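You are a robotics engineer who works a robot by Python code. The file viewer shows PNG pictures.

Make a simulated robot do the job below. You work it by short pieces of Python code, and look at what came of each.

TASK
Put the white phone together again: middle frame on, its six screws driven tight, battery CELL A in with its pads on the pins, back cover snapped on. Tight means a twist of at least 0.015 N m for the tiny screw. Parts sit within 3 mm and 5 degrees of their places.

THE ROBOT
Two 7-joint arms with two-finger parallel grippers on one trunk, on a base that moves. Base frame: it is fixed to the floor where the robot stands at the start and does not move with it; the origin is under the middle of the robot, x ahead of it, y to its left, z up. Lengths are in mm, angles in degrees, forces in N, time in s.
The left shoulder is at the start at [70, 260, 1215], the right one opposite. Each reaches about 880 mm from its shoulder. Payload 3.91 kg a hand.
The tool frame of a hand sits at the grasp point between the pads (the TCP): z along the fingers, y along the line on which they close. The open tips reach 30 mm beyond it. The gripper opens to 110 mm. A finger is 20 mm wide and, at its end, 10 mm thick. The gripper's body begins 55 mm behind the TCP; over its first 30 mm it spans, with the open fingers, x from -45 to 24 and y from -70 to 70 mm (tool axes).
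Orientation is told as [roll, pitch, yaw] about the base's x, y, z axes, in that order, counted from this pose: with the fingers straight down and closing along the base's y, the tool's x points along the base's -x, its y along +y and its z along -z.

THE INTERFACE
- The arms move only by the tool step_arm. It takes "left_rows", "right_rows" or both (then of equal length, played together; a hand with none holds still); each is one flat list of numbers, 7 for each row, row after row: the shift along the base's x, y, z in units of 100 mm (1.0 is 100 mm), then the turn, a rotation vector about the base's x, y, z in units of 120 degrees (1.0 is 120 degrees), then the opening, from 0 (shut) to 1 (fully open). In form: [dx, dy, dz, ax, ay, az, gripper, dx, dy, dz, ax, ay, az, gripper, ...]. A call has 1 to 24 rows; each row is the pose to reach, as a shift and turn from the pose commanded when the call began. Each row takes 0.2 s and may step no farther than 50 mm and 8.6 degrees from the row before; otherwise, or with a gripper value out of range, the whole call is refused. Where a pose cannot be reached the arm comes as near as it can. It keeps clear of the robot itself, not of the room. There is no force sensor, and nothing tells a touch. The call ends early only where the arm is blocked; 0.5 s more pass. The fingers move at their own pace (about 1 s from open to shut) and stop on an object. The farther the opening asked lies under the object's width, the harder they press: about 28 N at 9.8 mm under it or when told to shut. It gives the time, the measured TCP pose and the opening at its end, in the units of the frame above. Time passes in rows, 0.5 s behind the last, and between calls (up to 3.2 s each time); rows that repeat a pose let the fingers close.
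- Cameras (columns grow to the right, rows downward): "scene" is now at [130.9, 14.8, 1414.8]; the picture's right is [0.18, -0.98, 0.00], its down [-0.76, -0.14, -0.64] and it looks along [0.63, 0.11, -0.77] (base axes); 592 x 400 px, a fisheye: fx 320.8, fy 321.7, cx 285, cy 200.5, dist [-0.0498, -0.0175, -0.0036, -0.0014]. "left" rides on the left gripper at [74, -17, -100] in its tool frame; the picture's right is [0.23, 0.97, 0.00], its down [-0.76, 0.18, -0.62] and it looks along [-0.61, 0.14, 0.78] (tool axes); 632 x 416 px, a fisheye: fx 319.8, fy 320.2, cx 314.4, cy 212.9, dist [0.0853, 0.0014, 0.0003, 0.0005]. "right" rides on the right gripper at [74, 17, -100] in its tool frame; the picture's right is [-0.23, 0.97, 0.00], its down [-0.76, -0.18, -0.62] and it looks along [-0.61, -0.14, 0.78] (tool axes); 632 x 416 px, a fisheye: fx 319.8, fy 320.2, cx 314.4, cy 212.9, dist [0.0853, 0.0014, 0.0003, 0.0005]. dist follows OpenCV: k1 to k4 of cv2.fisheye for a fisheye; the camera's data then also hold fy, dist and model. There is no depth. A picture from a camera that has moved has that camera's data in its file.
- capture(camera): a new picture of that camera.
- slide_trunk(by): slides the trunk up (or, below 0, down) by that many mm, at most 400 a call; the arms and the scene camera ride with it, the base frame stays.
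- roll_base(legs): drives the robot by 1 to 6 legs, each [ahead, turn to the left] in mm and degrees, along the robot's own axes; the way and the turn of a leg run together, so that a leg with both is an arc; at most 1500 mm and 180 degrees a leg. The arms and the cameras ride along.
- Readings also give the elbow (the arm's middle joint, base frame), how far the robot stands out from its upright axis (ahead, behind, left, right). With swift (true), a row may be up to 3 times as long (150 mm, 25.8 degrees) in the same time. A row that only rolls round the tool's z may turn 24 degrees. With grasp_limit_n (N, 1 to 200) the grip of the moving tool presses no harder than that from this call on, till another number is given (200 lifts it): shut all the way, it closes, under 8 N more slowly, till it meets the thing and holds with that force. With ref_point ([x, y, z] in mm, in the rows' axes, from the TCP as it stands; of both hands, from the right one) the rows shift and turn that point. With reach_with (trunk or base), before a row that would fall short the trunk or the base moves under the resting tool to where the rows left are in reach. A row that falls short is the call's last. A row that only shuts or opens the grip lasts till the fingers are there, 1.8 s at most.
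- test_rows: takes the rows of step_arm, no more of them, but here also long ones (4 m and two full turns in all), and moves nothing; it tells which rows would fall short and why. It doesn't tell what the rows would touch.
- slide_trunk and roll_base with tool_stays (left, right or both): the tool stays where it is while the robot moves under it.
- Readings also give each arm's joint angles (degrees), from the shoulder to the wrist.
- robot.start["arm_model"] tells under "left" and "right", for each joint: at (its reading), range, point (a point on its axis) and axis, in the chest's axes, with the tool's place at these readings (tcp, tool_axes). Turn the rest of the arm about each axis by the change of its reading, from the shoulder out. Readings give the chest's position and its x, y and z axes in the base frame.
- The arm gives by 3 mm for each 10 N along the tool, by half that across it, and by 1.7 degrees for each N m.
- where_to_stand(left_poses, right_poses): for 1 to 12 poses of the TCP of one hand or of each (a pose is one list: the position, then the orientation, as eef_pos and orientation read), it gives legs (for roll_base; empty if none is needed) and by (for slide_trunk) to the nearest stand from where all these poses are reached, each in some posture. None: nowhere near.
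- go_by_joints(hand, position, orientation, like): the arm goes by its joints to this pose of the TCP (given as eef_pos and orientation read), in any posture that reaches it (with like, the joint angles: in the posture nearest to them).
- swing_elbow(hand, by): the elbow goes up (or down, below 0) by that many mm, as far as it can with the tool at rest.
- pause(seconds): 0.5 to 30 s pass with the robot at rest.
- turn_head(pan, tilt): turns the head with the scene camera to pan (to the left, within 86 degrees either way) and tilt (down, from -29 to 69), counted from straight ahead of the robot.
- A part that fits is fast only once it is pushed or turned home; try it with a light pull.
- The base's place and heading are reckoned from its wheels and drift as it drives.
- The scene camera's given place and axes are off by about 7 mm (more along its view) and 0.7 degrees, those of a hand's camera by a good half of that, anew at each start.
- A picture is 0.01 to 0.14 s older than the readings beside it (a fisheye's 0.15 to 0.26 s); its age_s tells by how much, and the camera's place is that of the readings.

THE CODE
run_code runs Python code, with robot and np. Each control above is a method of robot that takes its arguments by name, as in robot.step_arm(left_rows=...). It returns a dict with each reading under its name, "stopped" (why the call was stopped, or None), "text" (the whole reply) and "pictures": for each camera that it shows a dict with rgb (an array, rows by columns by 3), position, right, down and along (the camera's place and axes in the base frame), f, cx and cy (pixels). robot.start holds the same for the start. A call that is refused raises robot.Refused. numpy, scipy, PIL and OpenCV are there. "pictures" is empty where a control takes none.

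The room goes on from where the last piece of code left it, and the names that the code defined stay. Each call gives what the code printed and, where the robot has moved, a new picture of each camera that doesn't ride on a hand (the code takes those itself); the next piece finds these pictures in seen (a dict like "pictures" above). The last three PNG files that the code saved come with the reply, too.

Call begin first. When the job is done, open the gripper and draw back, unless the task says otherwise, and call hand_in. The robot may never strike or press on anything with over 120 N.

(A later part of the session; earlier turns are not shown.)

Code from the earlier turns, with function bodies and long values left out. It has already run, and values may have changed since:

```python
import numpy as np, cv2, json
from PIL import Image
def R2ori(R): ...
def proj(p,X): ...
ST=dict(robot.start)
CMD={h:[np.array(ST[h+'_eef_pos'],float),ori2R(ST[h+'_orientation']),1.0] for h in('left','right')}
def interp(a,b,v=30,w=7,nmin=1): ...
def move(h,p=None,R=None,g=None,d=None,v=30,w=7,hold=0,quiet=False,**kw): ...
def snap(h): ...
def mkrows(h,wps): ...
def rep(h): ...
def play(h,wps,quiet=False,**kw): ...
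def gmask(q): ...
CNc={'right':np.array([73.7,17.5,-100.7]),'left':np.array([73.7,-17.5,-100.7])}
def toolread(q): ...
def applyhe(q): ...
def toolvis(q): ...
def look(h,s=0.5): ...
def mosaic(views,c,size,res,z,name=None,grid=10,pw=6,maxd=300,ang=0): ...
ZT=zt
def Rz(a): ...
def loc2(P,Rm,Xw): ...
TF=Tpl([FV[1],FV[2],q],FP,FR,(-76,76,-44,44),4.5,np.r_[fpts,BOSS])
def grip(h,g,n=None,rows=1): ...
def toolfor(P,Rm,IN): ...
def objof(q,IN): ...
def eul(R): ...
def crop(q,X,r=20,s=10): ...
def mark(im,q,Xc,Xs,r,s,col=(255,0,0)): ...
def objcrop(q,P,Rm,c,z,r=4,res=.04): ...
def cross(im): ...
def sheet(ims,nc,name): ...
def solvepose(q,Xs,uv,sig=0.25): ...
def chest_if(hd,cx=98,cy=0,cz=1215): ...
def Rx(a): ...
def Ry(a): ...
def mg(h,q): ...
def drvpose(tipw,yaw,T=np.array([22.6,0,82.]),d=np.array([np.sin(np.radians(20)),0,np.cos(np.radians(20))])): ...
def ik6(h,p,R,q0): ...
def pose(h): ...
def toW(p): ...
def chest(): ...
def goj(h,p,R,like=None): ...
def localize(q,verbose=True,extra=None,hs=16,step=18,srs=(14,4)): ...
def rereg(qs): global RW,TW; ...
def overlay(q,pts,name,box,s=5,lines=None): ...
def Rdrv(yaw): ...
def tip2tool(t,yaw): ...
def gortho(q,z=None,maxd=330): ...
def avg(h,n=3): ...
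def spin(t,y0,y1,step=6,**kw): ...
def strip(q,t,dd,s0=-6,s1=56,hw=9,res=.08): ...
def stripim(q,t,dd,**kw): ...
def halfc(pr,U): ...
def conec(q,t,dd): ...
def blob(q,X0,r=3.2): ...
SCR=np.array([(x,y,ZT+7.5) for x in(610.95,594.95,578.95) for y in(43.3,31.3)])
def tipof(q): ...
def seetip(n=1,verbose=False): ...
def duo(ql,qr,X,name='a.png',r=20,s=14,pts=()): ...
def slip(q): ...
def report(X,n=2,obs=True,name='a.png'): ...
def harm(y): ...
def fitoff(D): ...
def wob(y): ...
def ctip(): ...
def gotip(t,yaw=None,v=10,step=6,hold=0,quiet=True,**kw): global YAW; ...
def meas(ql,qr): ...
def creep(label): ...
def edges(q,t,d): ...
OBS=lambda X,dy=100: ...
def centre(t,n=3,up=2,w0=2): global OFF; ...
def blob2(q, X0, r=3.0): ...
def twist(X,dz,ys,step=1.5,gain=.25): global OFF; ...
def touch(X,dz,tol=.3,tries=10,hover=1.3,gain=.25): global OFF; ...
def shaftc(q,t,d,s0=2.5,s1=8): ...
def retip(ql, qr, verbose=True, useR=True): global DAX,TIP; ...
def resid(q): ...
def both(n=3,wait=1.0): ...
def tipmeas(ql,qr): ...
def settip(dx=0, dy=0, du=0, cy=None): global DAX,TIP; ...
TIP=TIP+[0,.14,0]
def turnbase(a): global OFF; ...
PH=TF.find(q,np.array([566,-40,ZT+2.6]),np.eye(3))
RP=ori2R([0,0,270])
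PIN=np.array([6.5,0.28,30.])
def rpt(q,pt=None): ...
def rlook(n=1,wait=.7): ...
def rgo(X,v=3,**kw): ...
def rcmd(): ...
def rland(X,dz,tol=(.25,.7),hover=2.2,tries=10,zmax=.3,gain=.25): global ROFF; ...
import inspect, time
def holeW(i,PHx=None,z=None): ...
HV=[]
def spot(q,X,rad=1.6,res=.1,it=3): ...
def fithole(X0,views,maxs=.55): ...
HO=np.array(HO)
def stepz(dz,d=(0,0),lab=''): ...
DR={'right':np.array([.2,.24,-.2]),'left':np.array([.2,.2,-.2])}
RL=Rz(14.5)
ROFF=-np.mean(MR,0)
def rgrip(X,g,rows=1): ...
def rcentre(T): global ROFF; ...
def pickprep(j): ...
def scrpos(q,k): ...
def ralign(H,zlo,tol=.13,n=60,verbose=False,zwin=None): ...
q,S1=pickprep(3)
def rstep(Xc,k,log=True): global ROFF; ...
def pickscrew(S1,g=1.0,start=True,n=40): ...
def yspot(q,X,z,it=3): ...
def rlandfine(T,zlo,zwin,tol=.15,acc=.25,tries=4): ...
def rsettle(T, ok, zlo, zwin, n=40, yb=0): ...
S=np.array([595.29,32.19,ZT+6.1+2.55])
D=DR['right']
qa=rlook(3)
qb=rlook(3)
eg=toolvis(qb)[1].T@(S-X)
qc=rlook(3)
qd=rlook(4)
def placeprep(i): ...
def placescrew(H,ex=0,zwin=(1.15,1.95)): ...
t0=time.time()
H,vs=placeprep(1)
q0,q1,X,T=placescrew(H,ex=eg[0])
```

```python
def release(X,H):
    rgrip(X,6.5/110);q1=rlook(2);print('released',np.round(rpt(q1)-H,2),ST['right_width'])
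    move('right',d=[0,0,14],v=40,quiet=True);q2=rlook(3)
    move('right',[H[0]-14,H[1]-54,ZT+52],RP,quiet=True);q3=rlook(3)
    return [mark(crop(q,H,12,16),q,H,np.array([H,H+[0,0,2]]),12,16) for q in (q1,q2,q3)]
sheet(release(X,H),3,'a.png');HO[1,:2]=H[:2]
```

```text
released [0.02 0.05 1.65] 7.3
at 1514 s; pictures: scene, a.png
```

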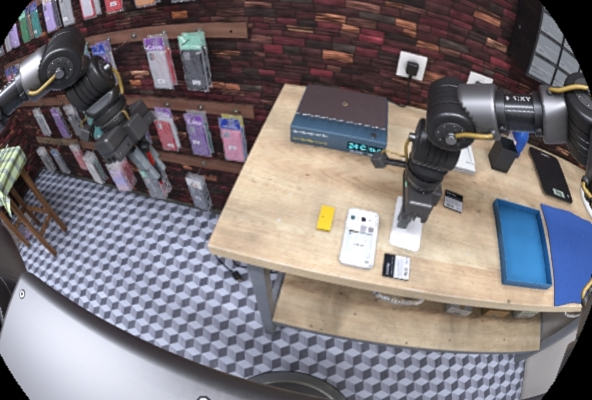

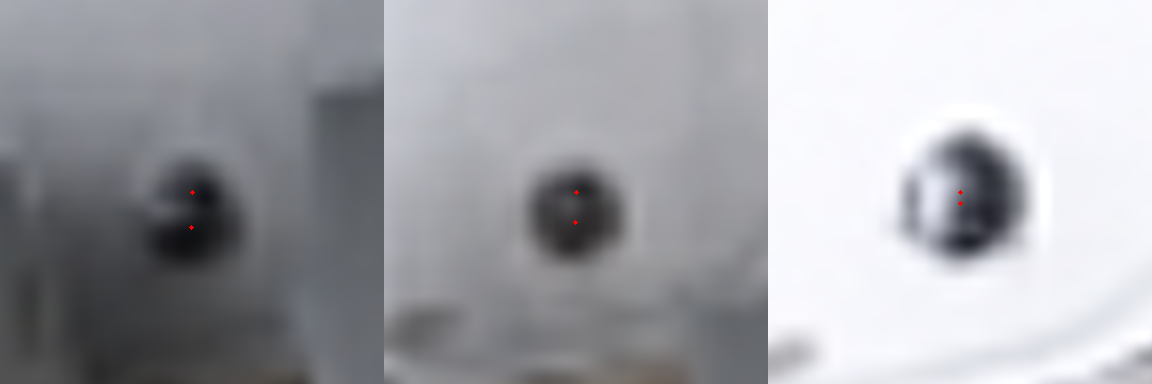

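```python
def rgrip(X,g,rows=1,dz=0):
    p=X+DR['right']+[0,0,dz]+ROFF-CMD['right'][1]@PIN
    return play('right',[(p,CMD['right'][1],g)]*rows,quiet=True)
def pick1(j):
    S1=np.r_[SCR[j][:2],ZT+6.1]
    move('right',S1+[0,-25,22]-RP@PIN+ROFF,RP,v=30,quiet=True);q=rlook(3)
    S1[:2]=scrpos(q,j)+[-.05,.1];print('screw at',np.round(S1[:2]-SCR[j][:2],2))
    move('right',S1+[0,0,8]-RP@PIN+ROFF,RP,v=30,quiet=True);rcentre(S1+[0,0,4])
    for i in range(3): q,X,d=rstep(rpt(rlook()) if i==0 else X,[0,0,(-1,1,-1)[i]])
    T=S1-[.1,.1,0]
    q,X=rsettle(T,lambda e:abs(e[0])<.25 and -.45<e[1]<.9,.3,(-.45,-.05),yb=.2)
    return S1,X
def pick2(S1,X):
    rgrip(X,1.0/110,rows=2,dz=-.12);qb=rlook(3);X=rpt(qb);print('gripped',np.round(X-S1,2),ST['right_width'])
    eg=toolvis(qb)[1].T@(S1-X);ims=[qb]
    if 1.2<=ST['right_width']<=1.6 and abs(eg[1])<.6:
        move('right',d=[-.15,-.2,14],v=40,quiet=True);qc=rlook(3);print('lifted',ST['right_width'],eg.round(2))
        move('right',[600,-35,ZT+55],RP,v=20,quiet=True);ims+=[qc,rlook(4)]
    sheet([crop(x,rpt(x),12,20) for x in ims+[HV[0]]],2,'a.png');return eg
t0=time.time()
S1,X=pick1(1);eg=pick2(S1,X);print(time.time()-t0)
```

```text
screw at [0.1  0.06]
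Traceback (most recent call last):
  File "code132", line 21, in <module>
    S1,X=pick1(1);eg=pick2(S1,X);print(time.time()-t0)
         ~~~~~^^^
  File "code132", line 11, in pick1
    q,X=rsettle(T,lambda e:abs(e[0])<.25 and -.45<e[1]<.9,.3,(-.45,-.05),yb=.2)
        ~~~~~~~^^^^^^^^^^^^^^^^^^^^^^^^^^^^^^^^^^^^^^^^^^^^^^^^^^^^^^^^^^^^^^^^
  File "code128", line 13, in rsettle
    raise RuntimeError('not settled')
RuntimeError: not settled
at 1566 s; pictures: scene
```

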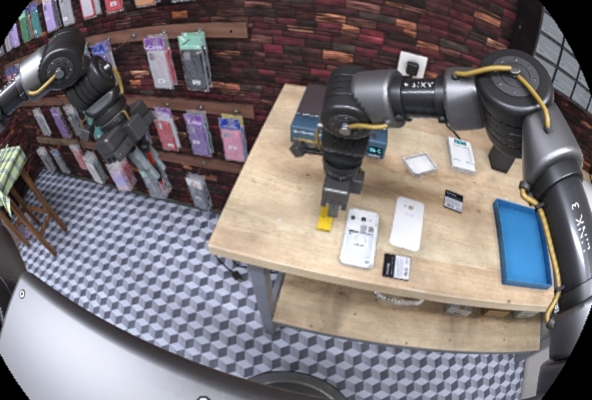

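```python
FLOOR=[-1e9]
def rstep(Xc,k,log=True):
    global ROFF
    T=Xc+DR['right']+RL@np.array(k,float);rgo(T,v=10);q=rlook(wait=.6);X=rpt(q);d=RL.T@(X-Xc)
    moved=np.linalg.norm(d)>.18
    if log and T[2]>FLOOR[0]:
        if moved:
            ROFF=ROFF+.2*(T-X);r=RL.T@(X-Xc-DR['right']);r-=np.round(r)
            if np.abs(r).max()<.2: DR['right']=DR['right']+.15*(RL@r)
        else: ROFF=ROFF+.3*(RL@np.array(k,float))
    return q,X,d
def picksettle(S1):
    FLOOR[0]=S1[2]-.3
    try: q,X=rsettle(S1-[.1,.1,0],lambda e:abs(e[0])<.25 and -.45<e[1]<.9,.3,(-1.15,-.15),yb=.2,n=25)
    finally: FLOOR[0]=-1e9
    return X
def pick1(j):
    S1=np.r_[SCR[j][:2],ZT+6.1]
    move('right',S1+[0,-25,22]-RP@PIN+ROFF,RP,v=30,quiet=True);q=rlook(3)
    S1[:2]=scrpos(q,j)+[-.05,.1];print('screw at',np.round(S1[:2]-SCR[j][:2],2))
    move('right',S1+[0,0,8]-RP@PIN+ROFF,RP,v=30,quiet=True);rcentre(S1+[0,0,4])
    for i in range(3): q,X,d=rstep(rpt(rlook()) if i==0 else X,[0,0,(-1,1,-1)[i]])
    return S1,picksettle(S1)
def pick2(S1,X):
    rgrip(X,1.0/110,rows=2,dz=-.05);qb=rlook(3);X=rpt(qb);print('gripped',np.round(X-S1,2),ST['right_width'])
    eg=toolvis(qb)[1].T@(S1-X);ims=[qb]
    if 1.2<=ST['right_width']<=1.6 and abs(eg[1])<.6:
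        move('right',d=[-.15,-.2,14],v=40,quiet=True);qc=rlook(3);print('lifted',ST['right_width'],eg.round(2))
        move('right',[600,-35,ZT+55],RP,v=20,quiet=True);ims+=[qc,rlook(4)]
    sheet([crop(x,rpt(x),12,20) for x in ims+[HV[0]]],2,'a.png');return eg
rep('right');print(ST['right_elbow'],ROFF,DR)
S1=np.r_[SCR[1][:2]+np.array([.1,.06]),ZT+6.1]
t0=time.time();X=picksettle(S1);eg=pick2(S1,X);print(time.time()-t0)
```

```text
right t 1566.0 pos [611.2  26.  918.6] ori [  0.1  -0.2 -90.1] w 7.3 err [0.11 1.76 0.67] [-0.2  -0.1  -0.11] J [101.8, -10.1, -122.3, 77.4, -58.6, 18.4, -91.0]
[540.0, 54.3, 1288.8] [ 0.686 -0.78   0.338] {'right': array([ 0.158,  0.251, -0.172]), 'left': array([ 0.2,  0.2, -0.2])}
settled 1 [-0.09  0.65 -0.23]
gripped [-0.09  0.83 -0.34] 1.3
lifted 1.3 [-0.83  0.09 -0.33]
26.60739779472351
at 1573 s; pictures: scene, a.png
```

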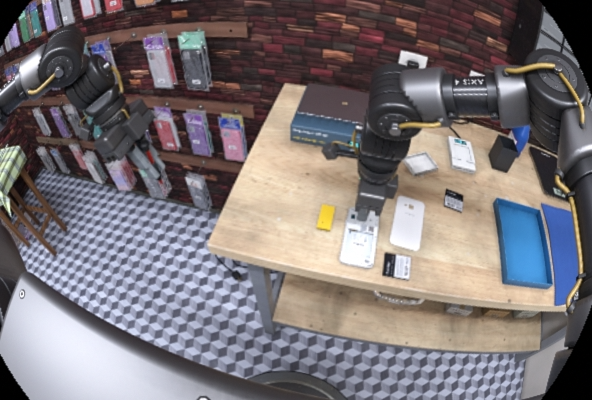

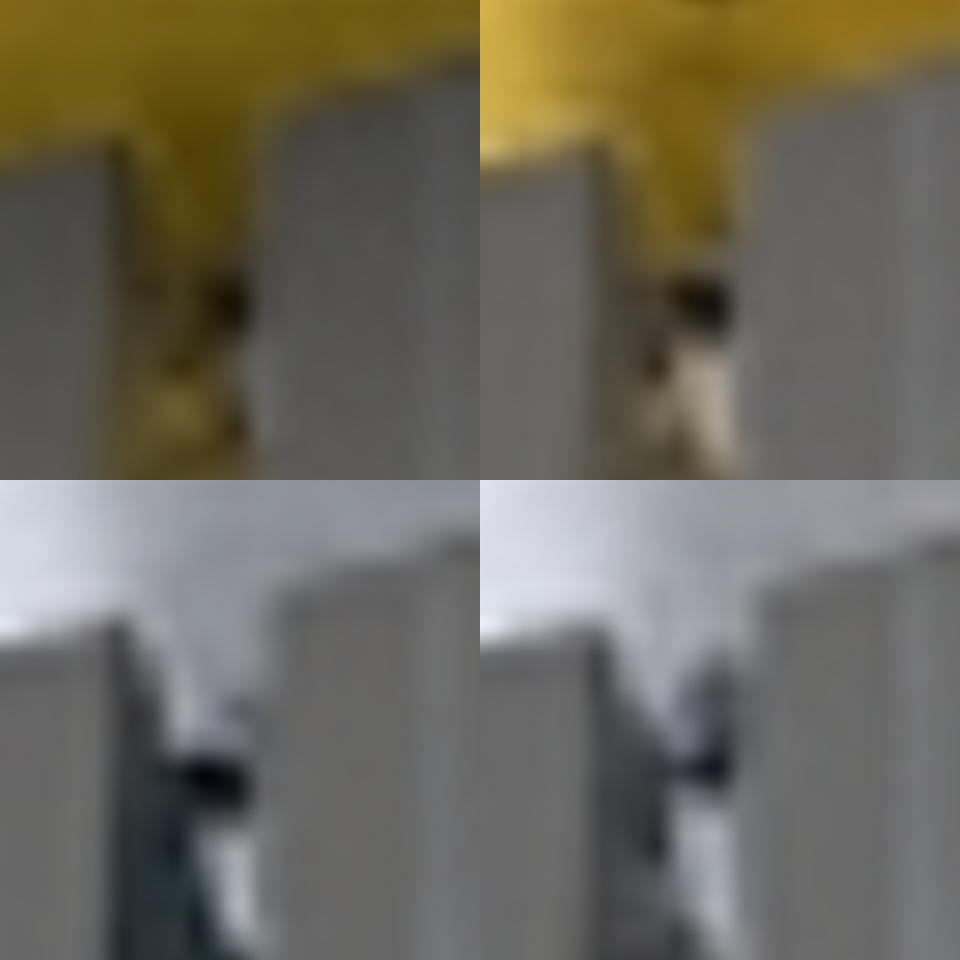

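```python
LEFT=[0,2,4]
move('right',[622,-35,ZT+55],RP,v=20,quiet=True);q1=rlook(6)
move('right',[575,-35,ZT+55],RP,v=20,quiet=True);q2=rlook(6)
move('right',[608,-125,ZT+52],RP,v=20,quiet=True);q3=rlook(6)
def enh(im): 
    im=im.astype(float);return np.clip((im-20)*1.5,0,255).astype(np.uint8)
def pinc(q,ex=0):
    p,R=toolvis(q);X=p+R@(PIN+[ex,0,0]);return mark(enh(crop(q,X,8,30)),q,X,np.array([p+R@(PIN+[ex,-.1,k]) for k in (-1.3,-.3,2.2)]),8,30)
sheet([pinc(q,eg[0]) for q in (q1,q2,q3)]+[pinc(q) for q in (HV[0],HV[5],HV[7])],3,'a.png')
```

```text
at 1578 s; pictures: scene, a.png
```

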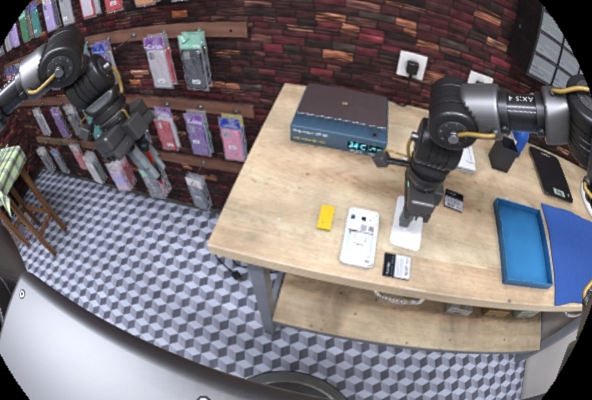

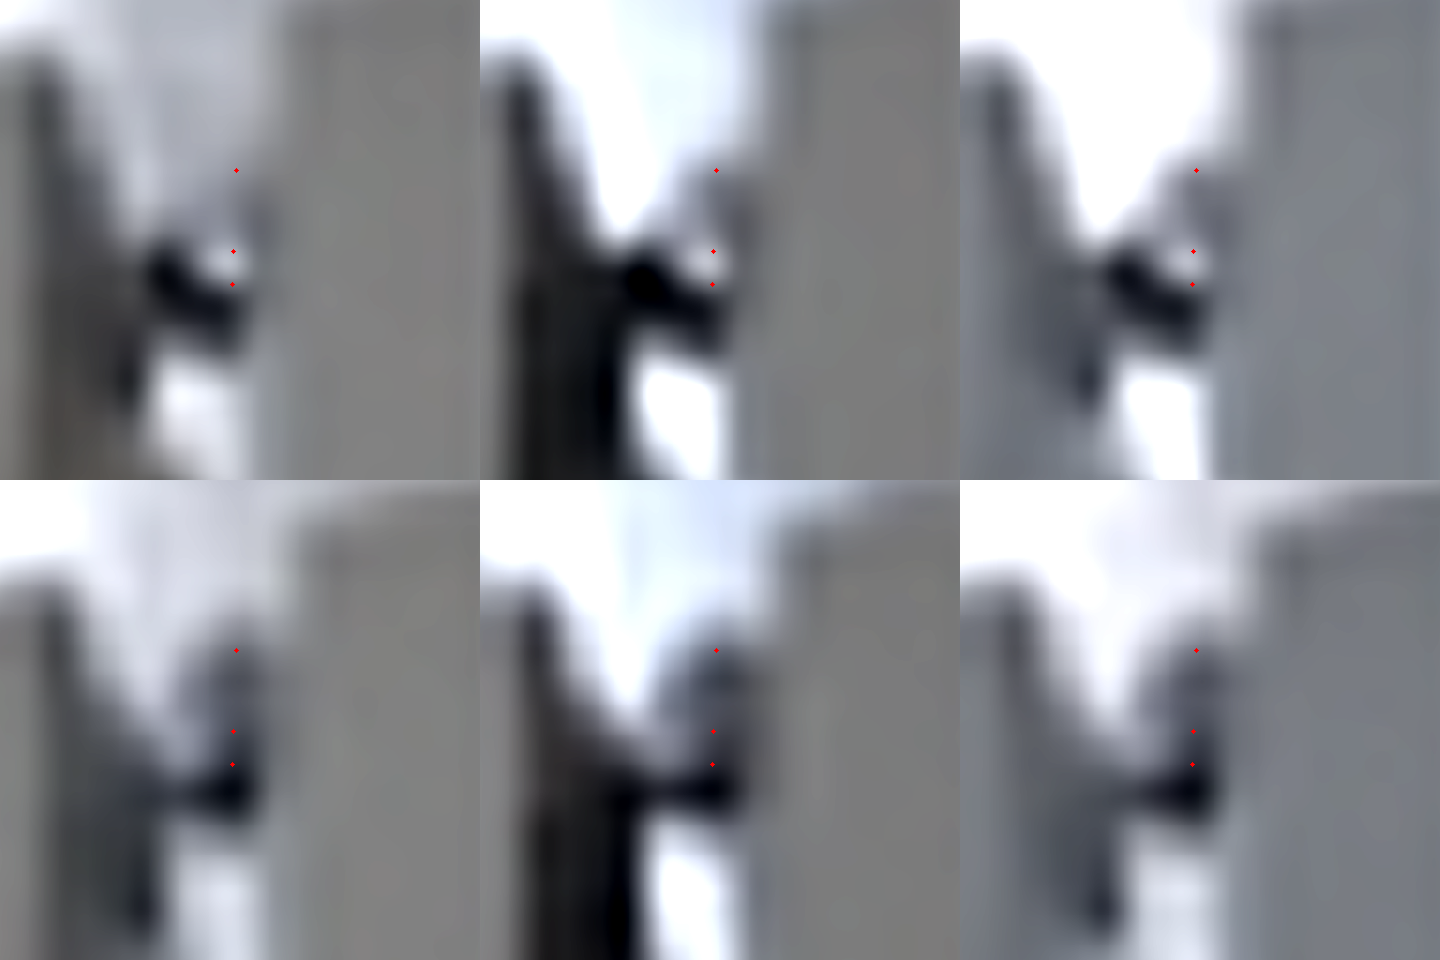

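```python
def pincf(q,ex=0,r=8,s=30):
    p,R=toolvis(q);X=p+R@(PIN+[ex,0,0]);return crop(q,X,r,s).astype(float)
def matte(ex):
    move('right',[607,60,ZT+36+40],RP,v=30,quiet=True);qy=rlook(6)
    move('right',[615,-115,ZT+36+40],RP,v=30,quiet=True);qw=rlook(6)
    y=pincf(qy,ex);w=pincf(qw,ex)
    f=lambda im:((im[...,0]+im[...,1])/2-im[...,2])
    a=f(y)-f(w);a=a/np.median(a[10:70,170:230]);im=np.repeat(np.clip(a*220,0,255).astype(np.uint8)[...,None],3,2).copy()
    p,R=toolvis(qw);X=p+R@(PIN+[ex,0,0]);th=np.linspace(0,2*np.pi,24)
    pts=np.vstack([np.c_[r*np.cos(th),r*np.sin(th)-.1,np.full(24,z)] for r,z in ((1.3,-.33),(1.3,-1.0),(.7,2.17))])
    mark(im,qw,X,p+(PIN+[ex,0,0]+pts)@R.T,8,30)
    return [y.astype(np.uint8),w.astype(np.uint8),im]
sheet(matte(eg[0]),3,'a.png')
```

```text
at 1583 s; pictures: scene, a.png
```

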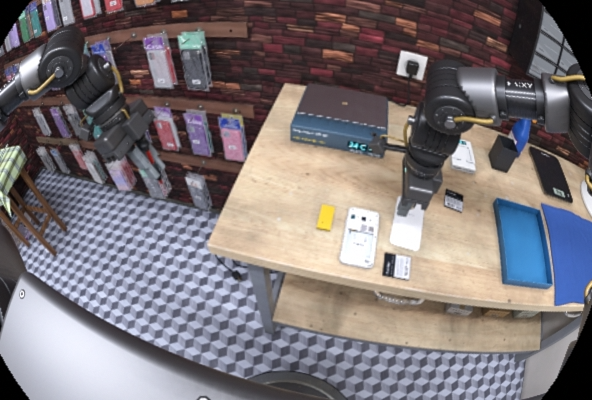

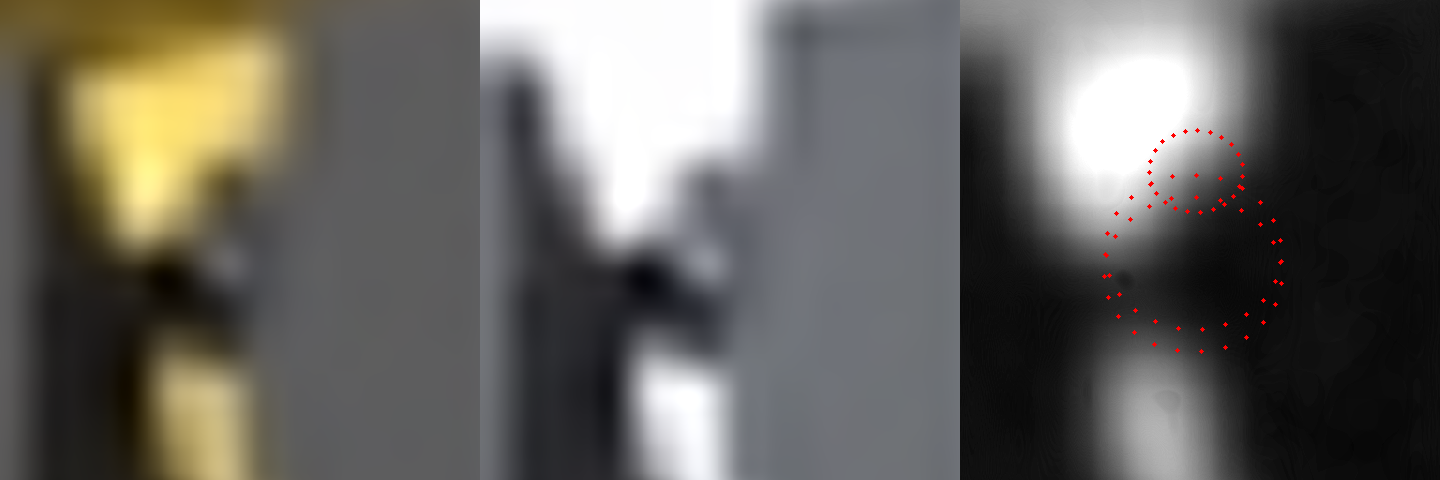

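```python
print(CNc,ST['left_joint angles'],ST['right_joint angles'])
LPARK=[CMD['left'][0].copy(),CMD['left'][1].copy()]
def sideR(pitch=30,yw=12):
    z=np.array([0,-np.cos(np.radians(pitch)),-np.sin(np.radians(pitch))]);x=np.array([-1.,0,0]);return Rz(-yw)@np.c_[x,np.cross(z,x),z]
RS=sideR();CS=np.array([530,150,1080.]);PS=CS-RS@CNc['left'];INSP=CS+[0,-85,0]
print(PS,R2ori(RS),'tip',PS+RS@TIP,'pin in left tool',RS.T@(INSP-PS))
def trows(h,p,R):
    wps=interp(CMD[h],(np.array(p,float),R,CMD[h][2]),60,15);r=robot.test_rows(**{h+'_rows':mkrows(h,wps)});print(r['text'][:600])
trows('left',PS,RS);trows('right',INSP-RP@PIN,RP)
```

```text
{'right': array([ 72.228,  18.132, -94.652]), 'left': array([  78.286,  -20.888, -106.008])} [111.4, 67.9, -102.3, 118.2, -73.9, 25.0, 53.7] [109.1, 9.6, -124.2, 95.9, -57.7, 15.6, -95.3]
[ 589.659   54.139 1008.906] [-60.   0. -12.] tip [550.228  -7.968 969.36 ] pin in left tool [ 60.613 -62.459 -34.005]
every row is in reach
every row is in reach
at 1583 s; pictures: scene
```

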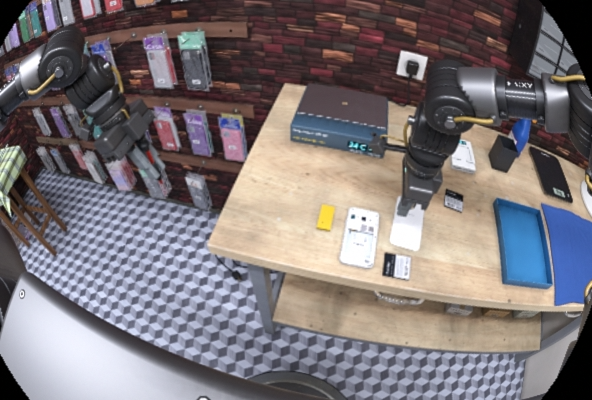

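```python
move('left',PS+[0,200,30],RS,v=30,w=5)
move('right',d=[0,0,80],quiet=True);move('right',INSP-RP@PIN,RP,v=35)
move('left',PS+[0,35,0],RS,v=30)
ql=avg('left',4);qr=look('right');pr,Rr=toolread(qr);Xp=pr+Rr@PIN
Image.fromarray(cv2.resize(ql['rgb'],None,fx=2,fy=2,interpolation=cv2.INTER_CUBIC)).save('b.png')
sheet([crop(ql,Xp,30,12)],1,'a.png');print(proj(ql,Xp))
```

```text
left t 1587.3 pos [ 592.4  256.1 1038.5] ori [-60.1   0.  -12.1] w 11.1 err [ 2.73  1.96 -0.43] [-0.1   0.02 -0.11] J [82.2, 56.1, -84.9, 91.8, -56.7, 49.0, 127.5]
right t 1590.2 pos [ 527.8   58.5 1112.4] ori [  0.   -0.2 -90.1] w 1.2 err [-1.94  0.02  2.38] [-0.2   0.   -0.11] J [123.7, -8.9, -106.6, 93.1, -66.0, 32.0, -76.4]
left t 1591.9 pos [ 590.6   88.  1009.4] ori [-60.1  -0.2 -12.2] w 11.1 err [ 0.96 -1.09  0.47] [-0.14 -0.17 -0.21] J [74.1, 40.4, -79.6, 98.3, -46.5, 29.6, 143.0]
[[110.091  32.64 ]]
at 1593 s; pictures: scene, b.png, a.png
```

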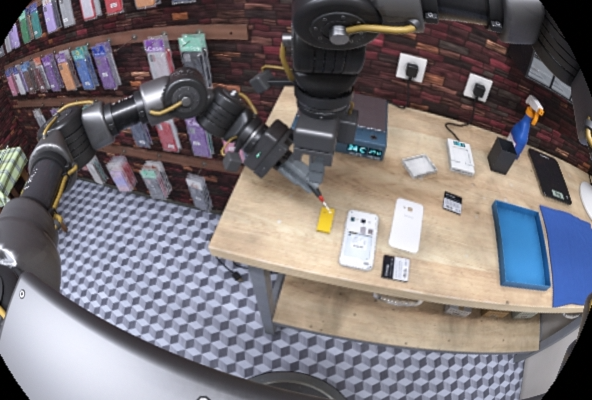

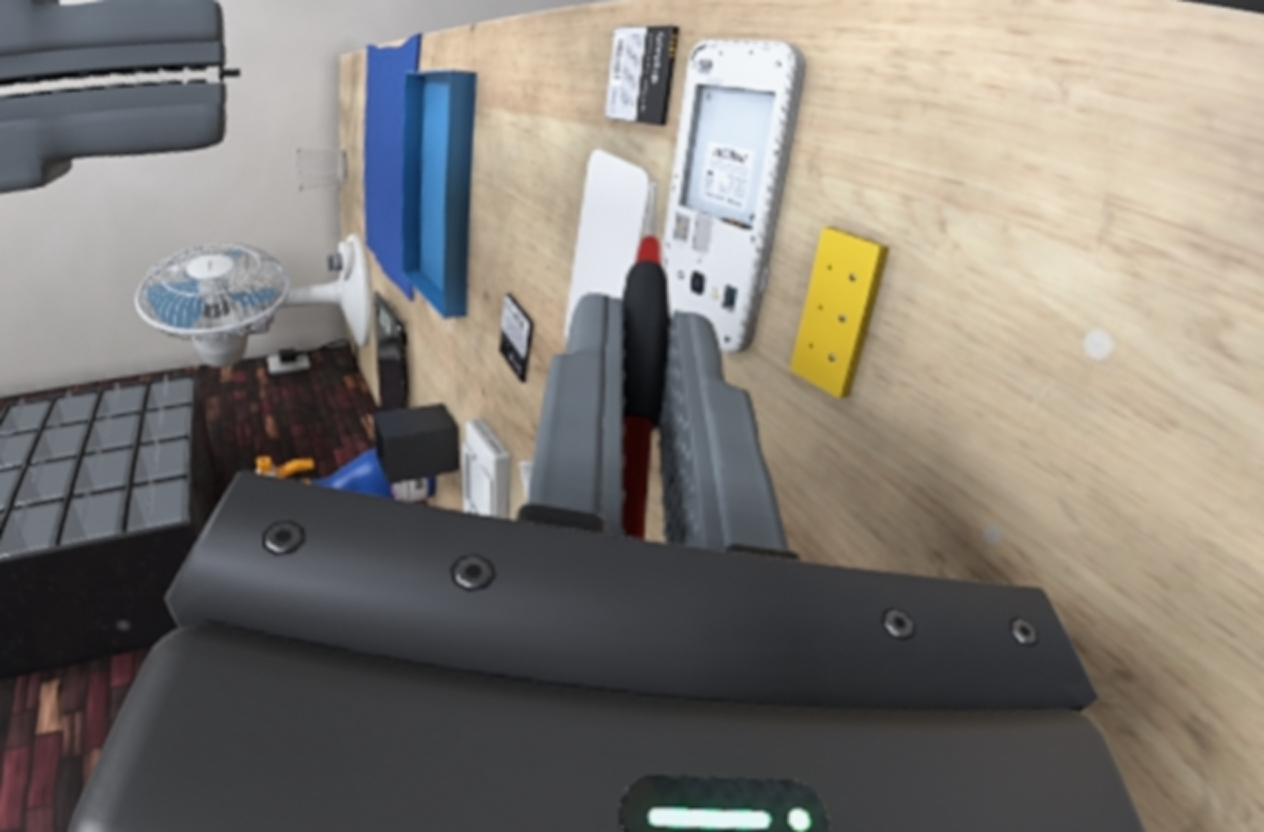

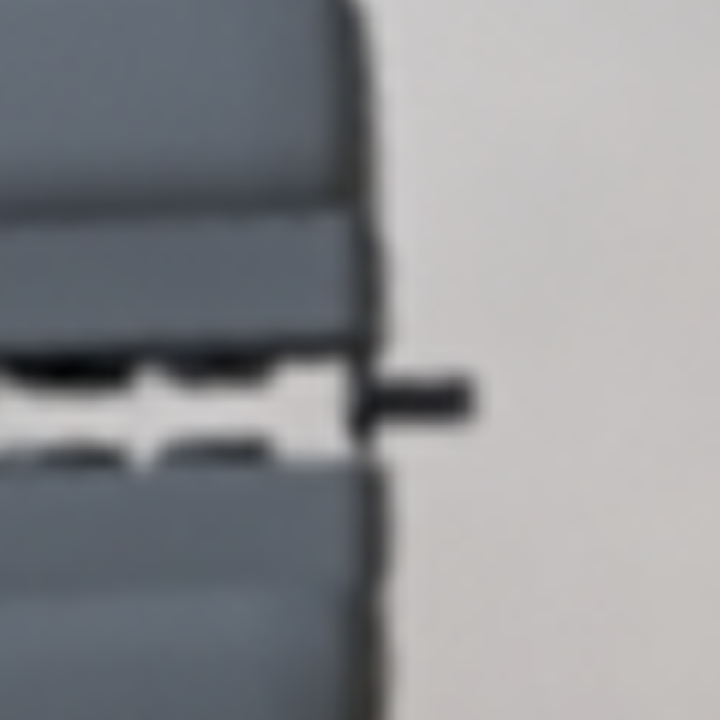

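```python
def sideim(q,P,Rr,r=6,res=.02):
    # rectified view in the plane through the pin that faces the camera; up = -tool z
    z=Rr[:,2];v=P-q['position'];v/=np.linalg.norm(v);a=np.cross(z,v);a/=np.linalg.norm(a)
    g=np.arange(-r,r,res);B,A=np.meshgrid(g,g,indexing='ij');uv=proj(q,P+A.reshape(-1,1)*a+B.reshape(-1,1)*z).astype(np.float32)
    im=cv2.remap(q['rgb'],uv[:,0].reshape(A.shape),uv[:,1].reshape(A.shape),cv2.INTER_CUBIC)
    for k in range(-r,r): cv2.line(im,(int((k+r)/res),len(g)-12),(int((k+r)/res),len(g)),(255,0,0));cv2.line(im,(0,int((k+r)/res)),(12,int((k+r)/res)),(255,0,0))
    return im
i1=sideim(ql,Xp,Rr)
R2=Rz(80)@RP;move('right',INSP-R2@PIN,R2,w=8)
ql=avg('left',4);qr=look('right');pr,Rr=toolread(qr);Xp=pr+Rr@PIN;i2=sideim(ql,Xp,Rr)
sheet([i1,i2],2,'a.png')
move('right',INSP-RP@PIN,RP,w=8)
```

```text
right t 1595.5 pos [ 536.    63.3 1109.6] ori [ -0.1   0.  -10.2] w 1.2 err [-0.4  -0.31 -0.42] [-0.1   0.02 -0.21] J [130.4, -12.0, -117.7, 92.8, -50.7, 37.6, -151.8]
right t 1599.1 pos [ 527.6   59.7 1111. ] ori [  0.   -0.3 -90. ] w 1.2 err [-2.17  1.22  0.98] [-0.3   0.   -0.01] J [123.3, -9.1, -106.6, 92.9, -66.0, 31.8, -76.5]
at 1599 s; pictures: scene, a.png
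```

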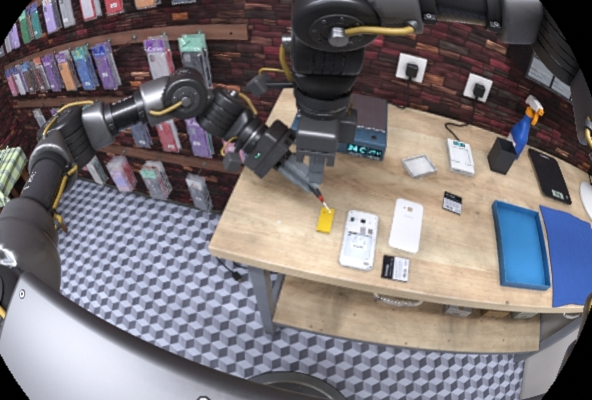

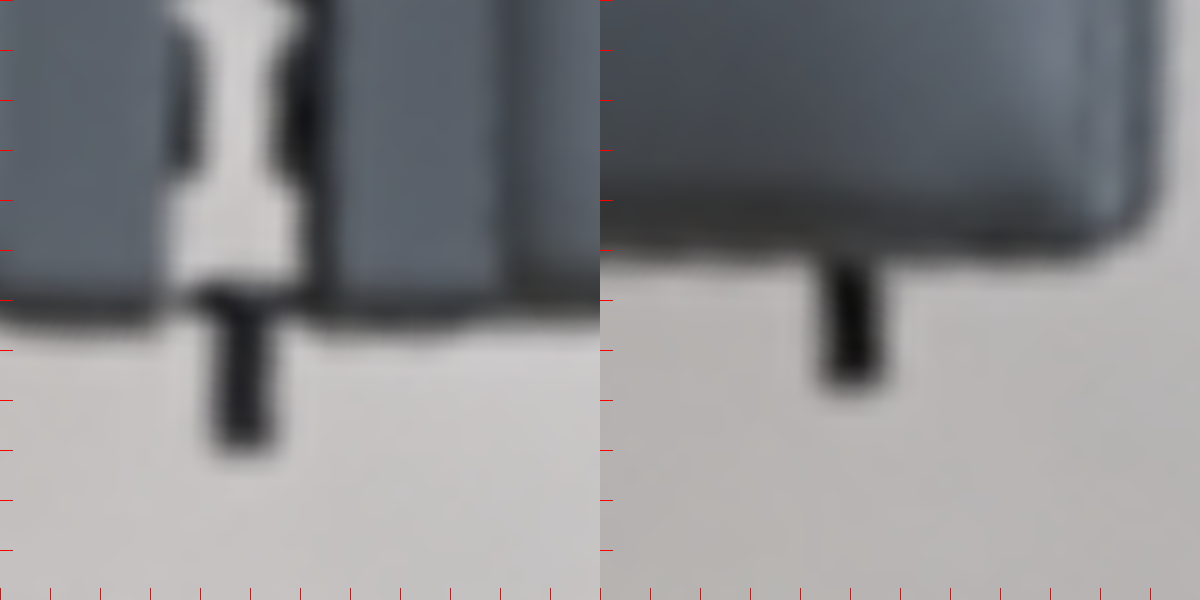

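```python
t0=time.time()
move('left',PS+[0,220,30],RS,v=40,quiet=True)
move('right',[567,-62,ZT+90],RP,v=35,quiet=True)
H,vs=placeprep(2)
q0,q1,X,T=placescrew(H,ex=eg[0],zwin=(1.25,2.05))
sheet([mark(crop(x,rpt(x),12,20),x,rpt(x),np.array([H,rpt(x)]),12,20) for x in (q0,q1)],2,'a.png');print(time.time()-t0,ROFF)
```

```text
hole [-0.1  -0.03] 242 104
hole [-0.09  0.04] 185 133
aligned after 6 [ 0.03 -0.04  5.  ] D [ 0.19  0.22 -0.16]
landed [-0.39  0.86  1.89] 1.2
178.18602919578552 [ 1.055 -0.827 -0.02 ]
at 1652 s; pictures: scene, a.png
```

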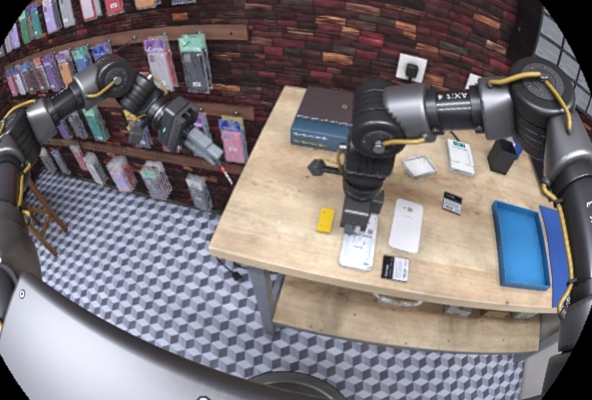

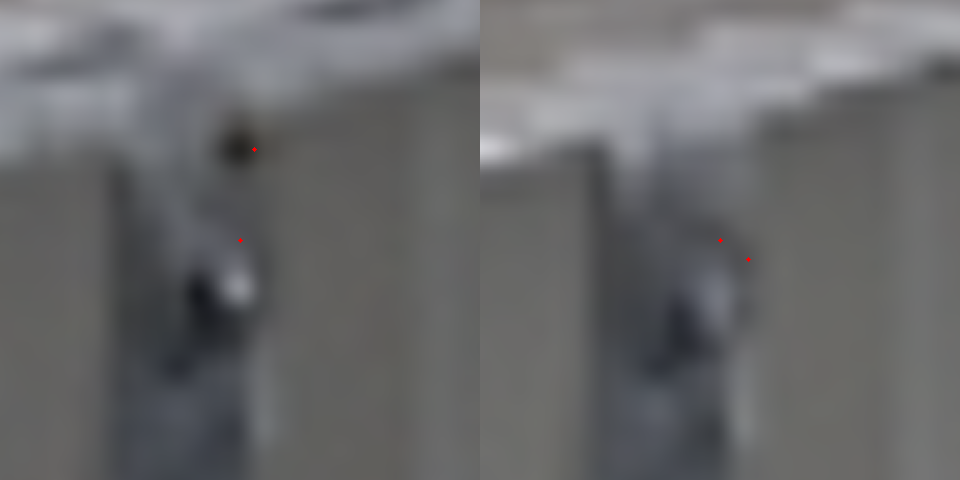

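```python
def inspect_screw():
    move('right',d=[0,0,80],quiet=True,v=40);move('right',INSP-RP@PIN,RP,v=45,quiet=True)
    move('left',PS+[0,35,0],RS,v=45,quiet=True)
    ims=[]
    for R2 in (RP,Rz(80)@RP):
        move('right',INSP-R2@PIN,R2,w=8.5,quiet=True);ql=avg('left',3);qr=applyhe(snap('right'));pr,Rr=toolread(qr);ims.append(sideim(ql,pr+Rr@PIN,Rr))
    move('left',PS+[0,220,30],RS,v=45,quiet=True);move('right',INSP-RP@PIN,RP,w=8.5,quiet=True)
    return ims
move('right',d=[-.15,-.2,10],v=40,quiet=True)
ims=inspect_screw();sheet([i1,i2]+ims,2,'a.png')
```

```text
at 1664 s; pictures: scene, a.png
```

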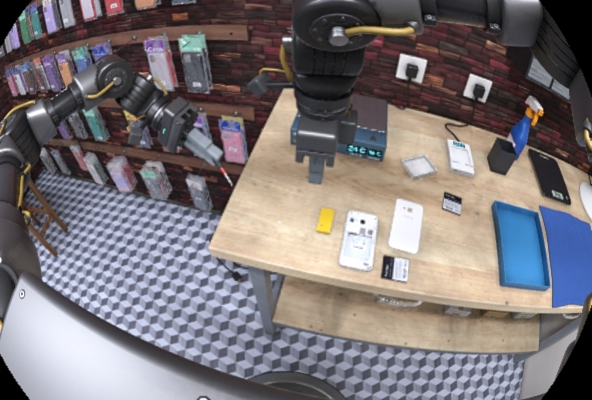

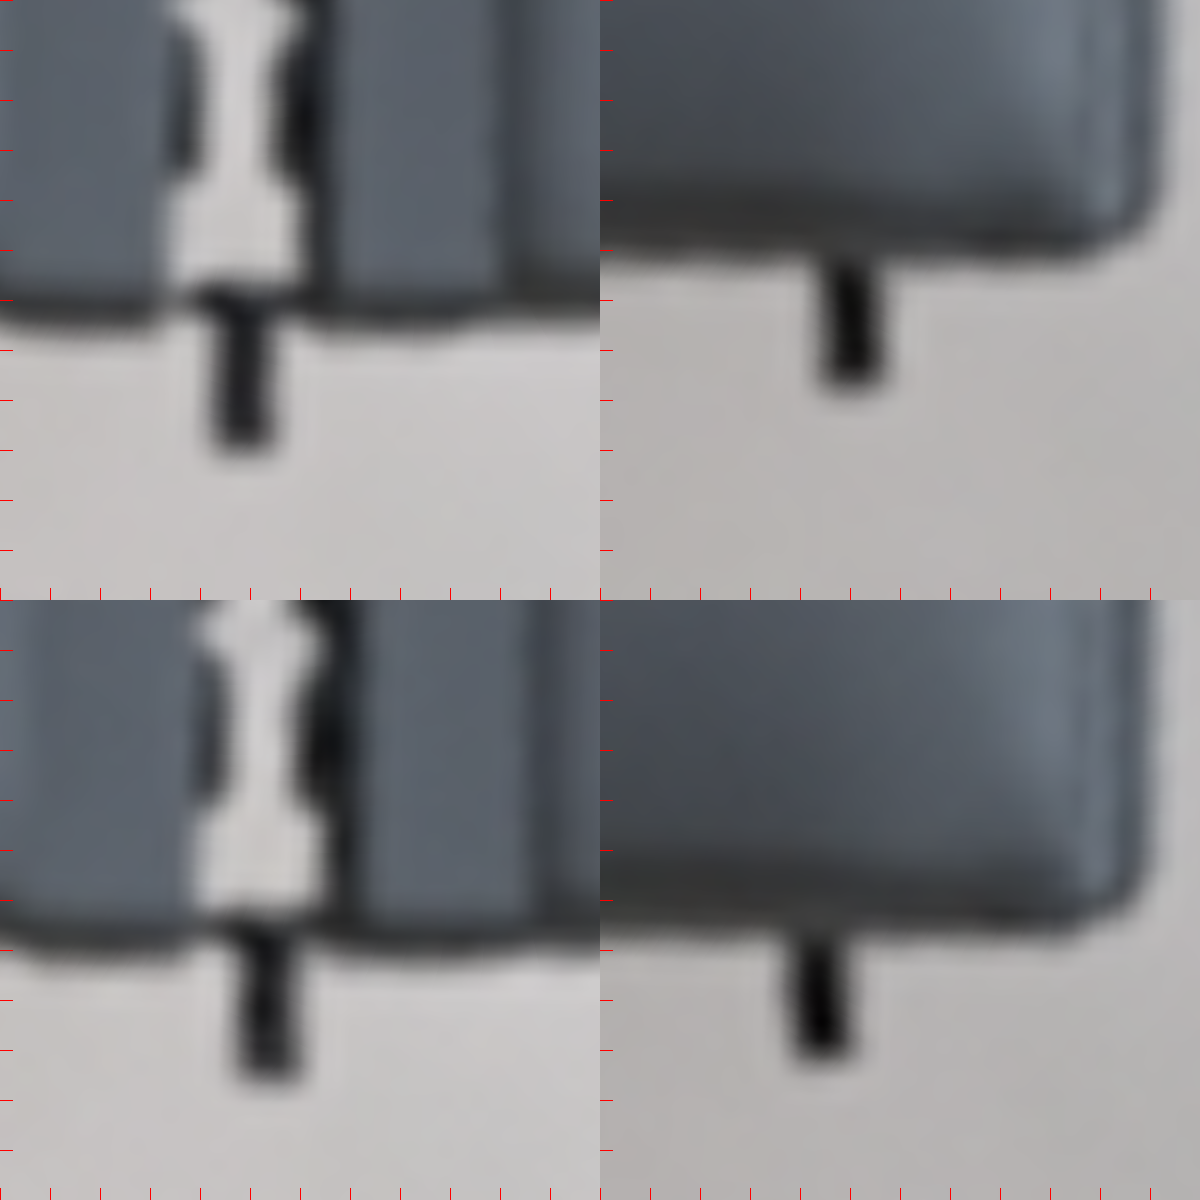

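```python
def placescrew(H,ex=0,zwin=(1.2,2.2),tol=.25):
    T=H+[.03,-ex-.05,0]
    move('right',T+[0,0,10]-RP@PIN+ROFF,RP,v=30,quiet=True);rcentre(T+[0,0,5])
    for i in range(2): q,X,d=rstep(rpt(rlook()) if i==0 else X,[0,0,(1,-1)[i]])
    for t in range(3):
        q,X=ralign(T,3.1,tol=tol,n=25)
        if q is None: continue
        q0=q;kz=-np.floor(X[2]-T[2]+DR['right'][2]-zwin[0])
        q,X,d=rstep(X,[0,0,kz],log=False);e=X-T;print('landed',np.round(e,2),ST['right_width'])
        if e[2]>2.3 and np.hypot(*e[:2])<.4:
            q,X,d=rstep(X,[0,0,-1],log=False);e=X-T;print('landed2',np.round(e,2),ST['right_width'])
        return q0,rlook(3),X,T
    raise RuntimeError('not aligned')
def doplace(i,ex):
    global H,X
    move('right',[HO[i,0]-12,HO[i,1]-52,ZT+90],RP,v=45,quiet=True)
    H,vs=placeprep(i);HO[i,:2]=H[:2]
    q0,q1,X,T=placescrew(H,ex=ex);e=X-T
    ims=[mark(crop(x,rpt(x),12,16),x,rpt(x),np.array([H,rpt(x)]),12,16) for x in (q0,q1)]
    ok=np.hypot(*e[:2])<.45 and e[2]<2.3
    if ok: ims+=release(X,H)
    sheet(ims,5,'a.png');return ok
t0=time.time();print(doplace(2,-1.2),time.time()-t0)
```

```text
hole [-0.42  0.35] 240 109
hole [-0.49  0.4 ] 189 143
aligned after 6 [-0.11 -0.01  3.1 ] D [ 0.17  0.22 -0.17]
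landed [-0.46 -0.69  1.84] 1.2
False 63.932124853134155
at 1683 s; pictures: scene, a.png
```

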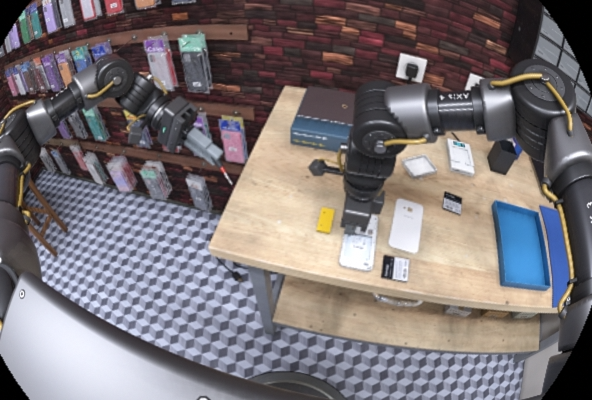

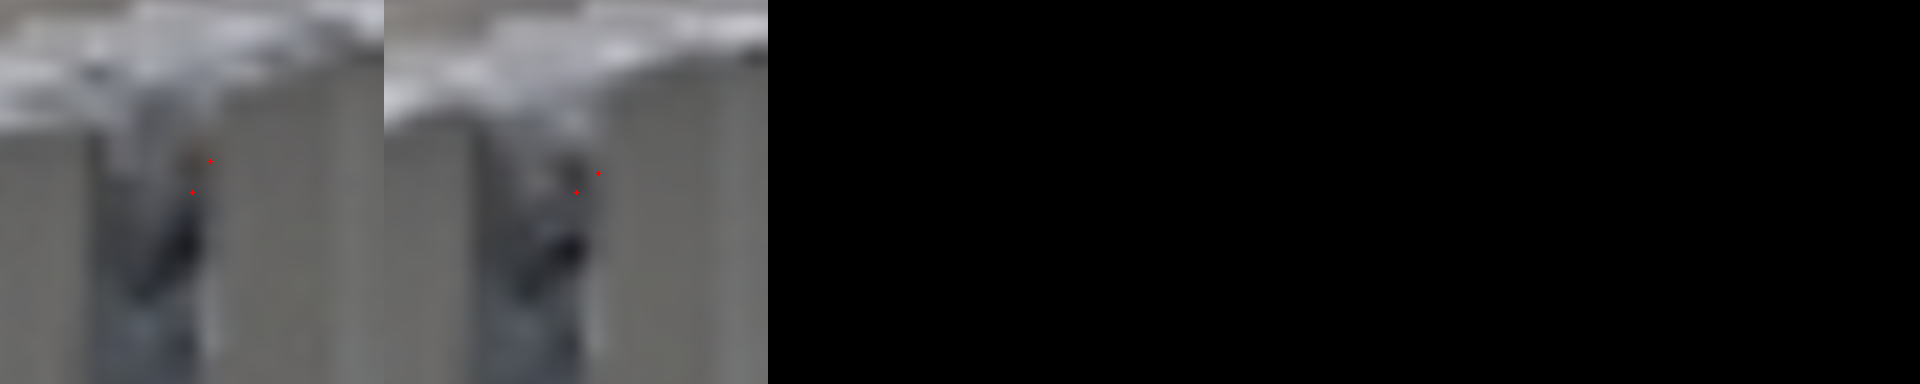

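```python
q1=rlook(4)
def phshift(qa,qb,excl=None):
    # planar shift of the frame top between two pictures, from patches
    res=.15;c=(566,-40);sz=(140,72)
    a=mosaic([qa],c,sz,res,ZT+7.2);b=mosaic([qb],c,sz,res,ZT+7.2);return a,b
for i in (0,1,3,4,5):
    X0=np.r_[HO[i,:2],ZT+7.2];uv=proj(q1,X0)[0]
    if 5<uv[0]<626 and 5<uv[1]<410 and gmask(q1)[int(uv[1]),int(uv[0])]: print(i,np.round(spot(q1,X0)[0]-X0,2))
Image.fromarray(cv2.resize(q1['rgb'],None,fx=2,fy=2,interpolation=cv2.INTER_CUBIC)).save('b.png')
print(TF.find(HV[5],*PH));print(TF.find(q1,*PH))
```

```text
0 [-0.84 -0.37  0.  ]
1 [-0.29 -0.86  0.  ]
4 [-1.33 -0.48  0.  ]
5 [-1.02 -0.71  0.  ]
obj n 23 med 0.28 P [565.69 -41.12 883.03] ang [ 0.   0.  -0.2]
(array([565.686, -41.124, 883.03 ]), array([[ 1.   ,  0.004,  0.   ],
       [-0.004,  1.   ,  0.   ],
       [ 0.   ,  0.   ,  1.   ]]))
obj n 20 med 0.39 P [564.31 -41.42 883.03] ang [0.   0.   0.37]
(array([564.306, -41.418, 883.03 ]), array([[ 1.   , -0.007,  0.   ],
       [ 0.007,  1.   ,  0.   ],
       [ 0.   ,  0.   ,  1.   ]]))
at 1683 s; pictures: scene, b.png
```

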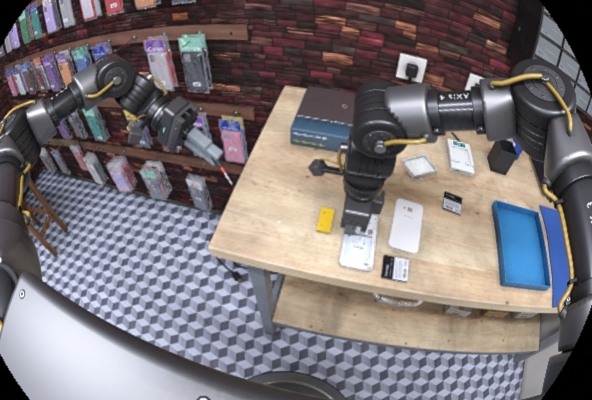

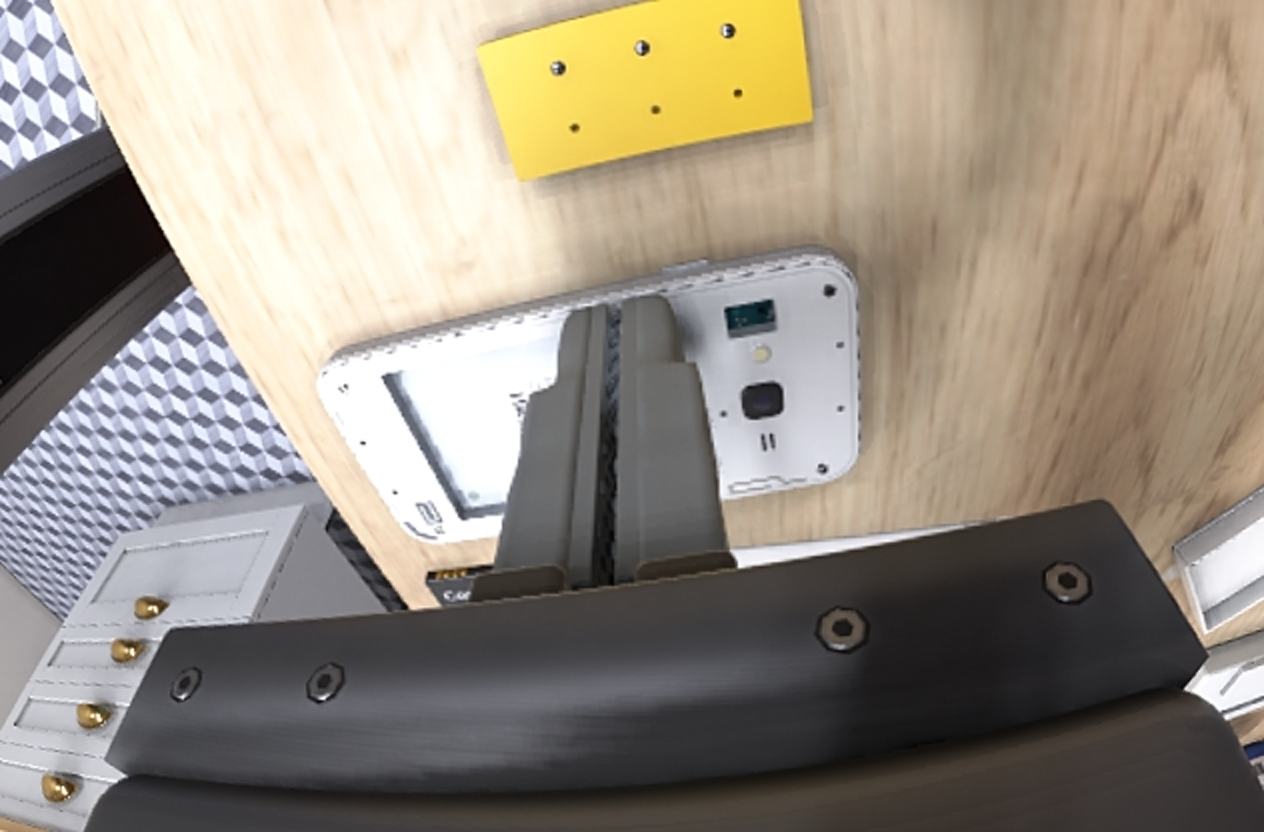

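```python
H=H+[-.5,-.6,0]
sheet(release(X,H),3,'a.png');HO[2,:2]=H[:2]
```

```text
released [0.47 0.34 1.63] 7.0
at 1688 s; pictures: scene, a.png
```

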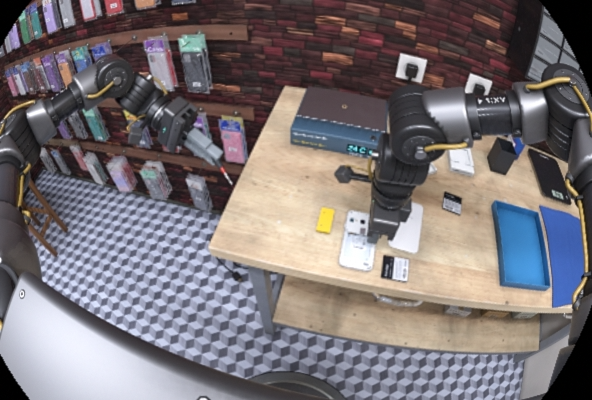

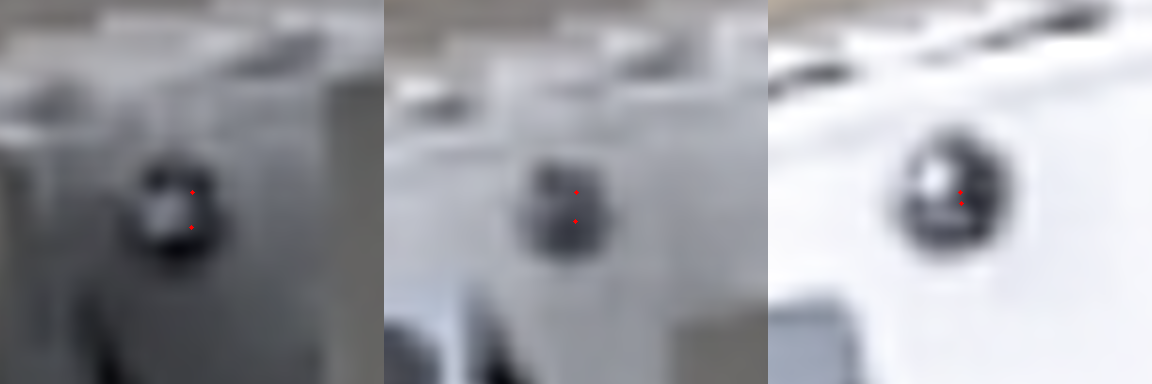

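```python
HO[4,:2]+=[-1.2,-.4];HO[5,:2]+=[-.9,-.6];HO[3,:2]+=[-.9,-.3]
t0=time.time()
S1,X=pick1(0); eg=pick2(S1,X); print(time.time()-t0)
```

```text
screw at [-0.08 -0.1 ]
settled 3 [ 0.06 -0.27 -0.38]
gripped [ 0.18 -0.15 -0.38] 1.5
lifted 1.5 [ 0.15 -0.18 -0.38]
62.005532026290894
at 1705 s; pictures: scene, a.png
```

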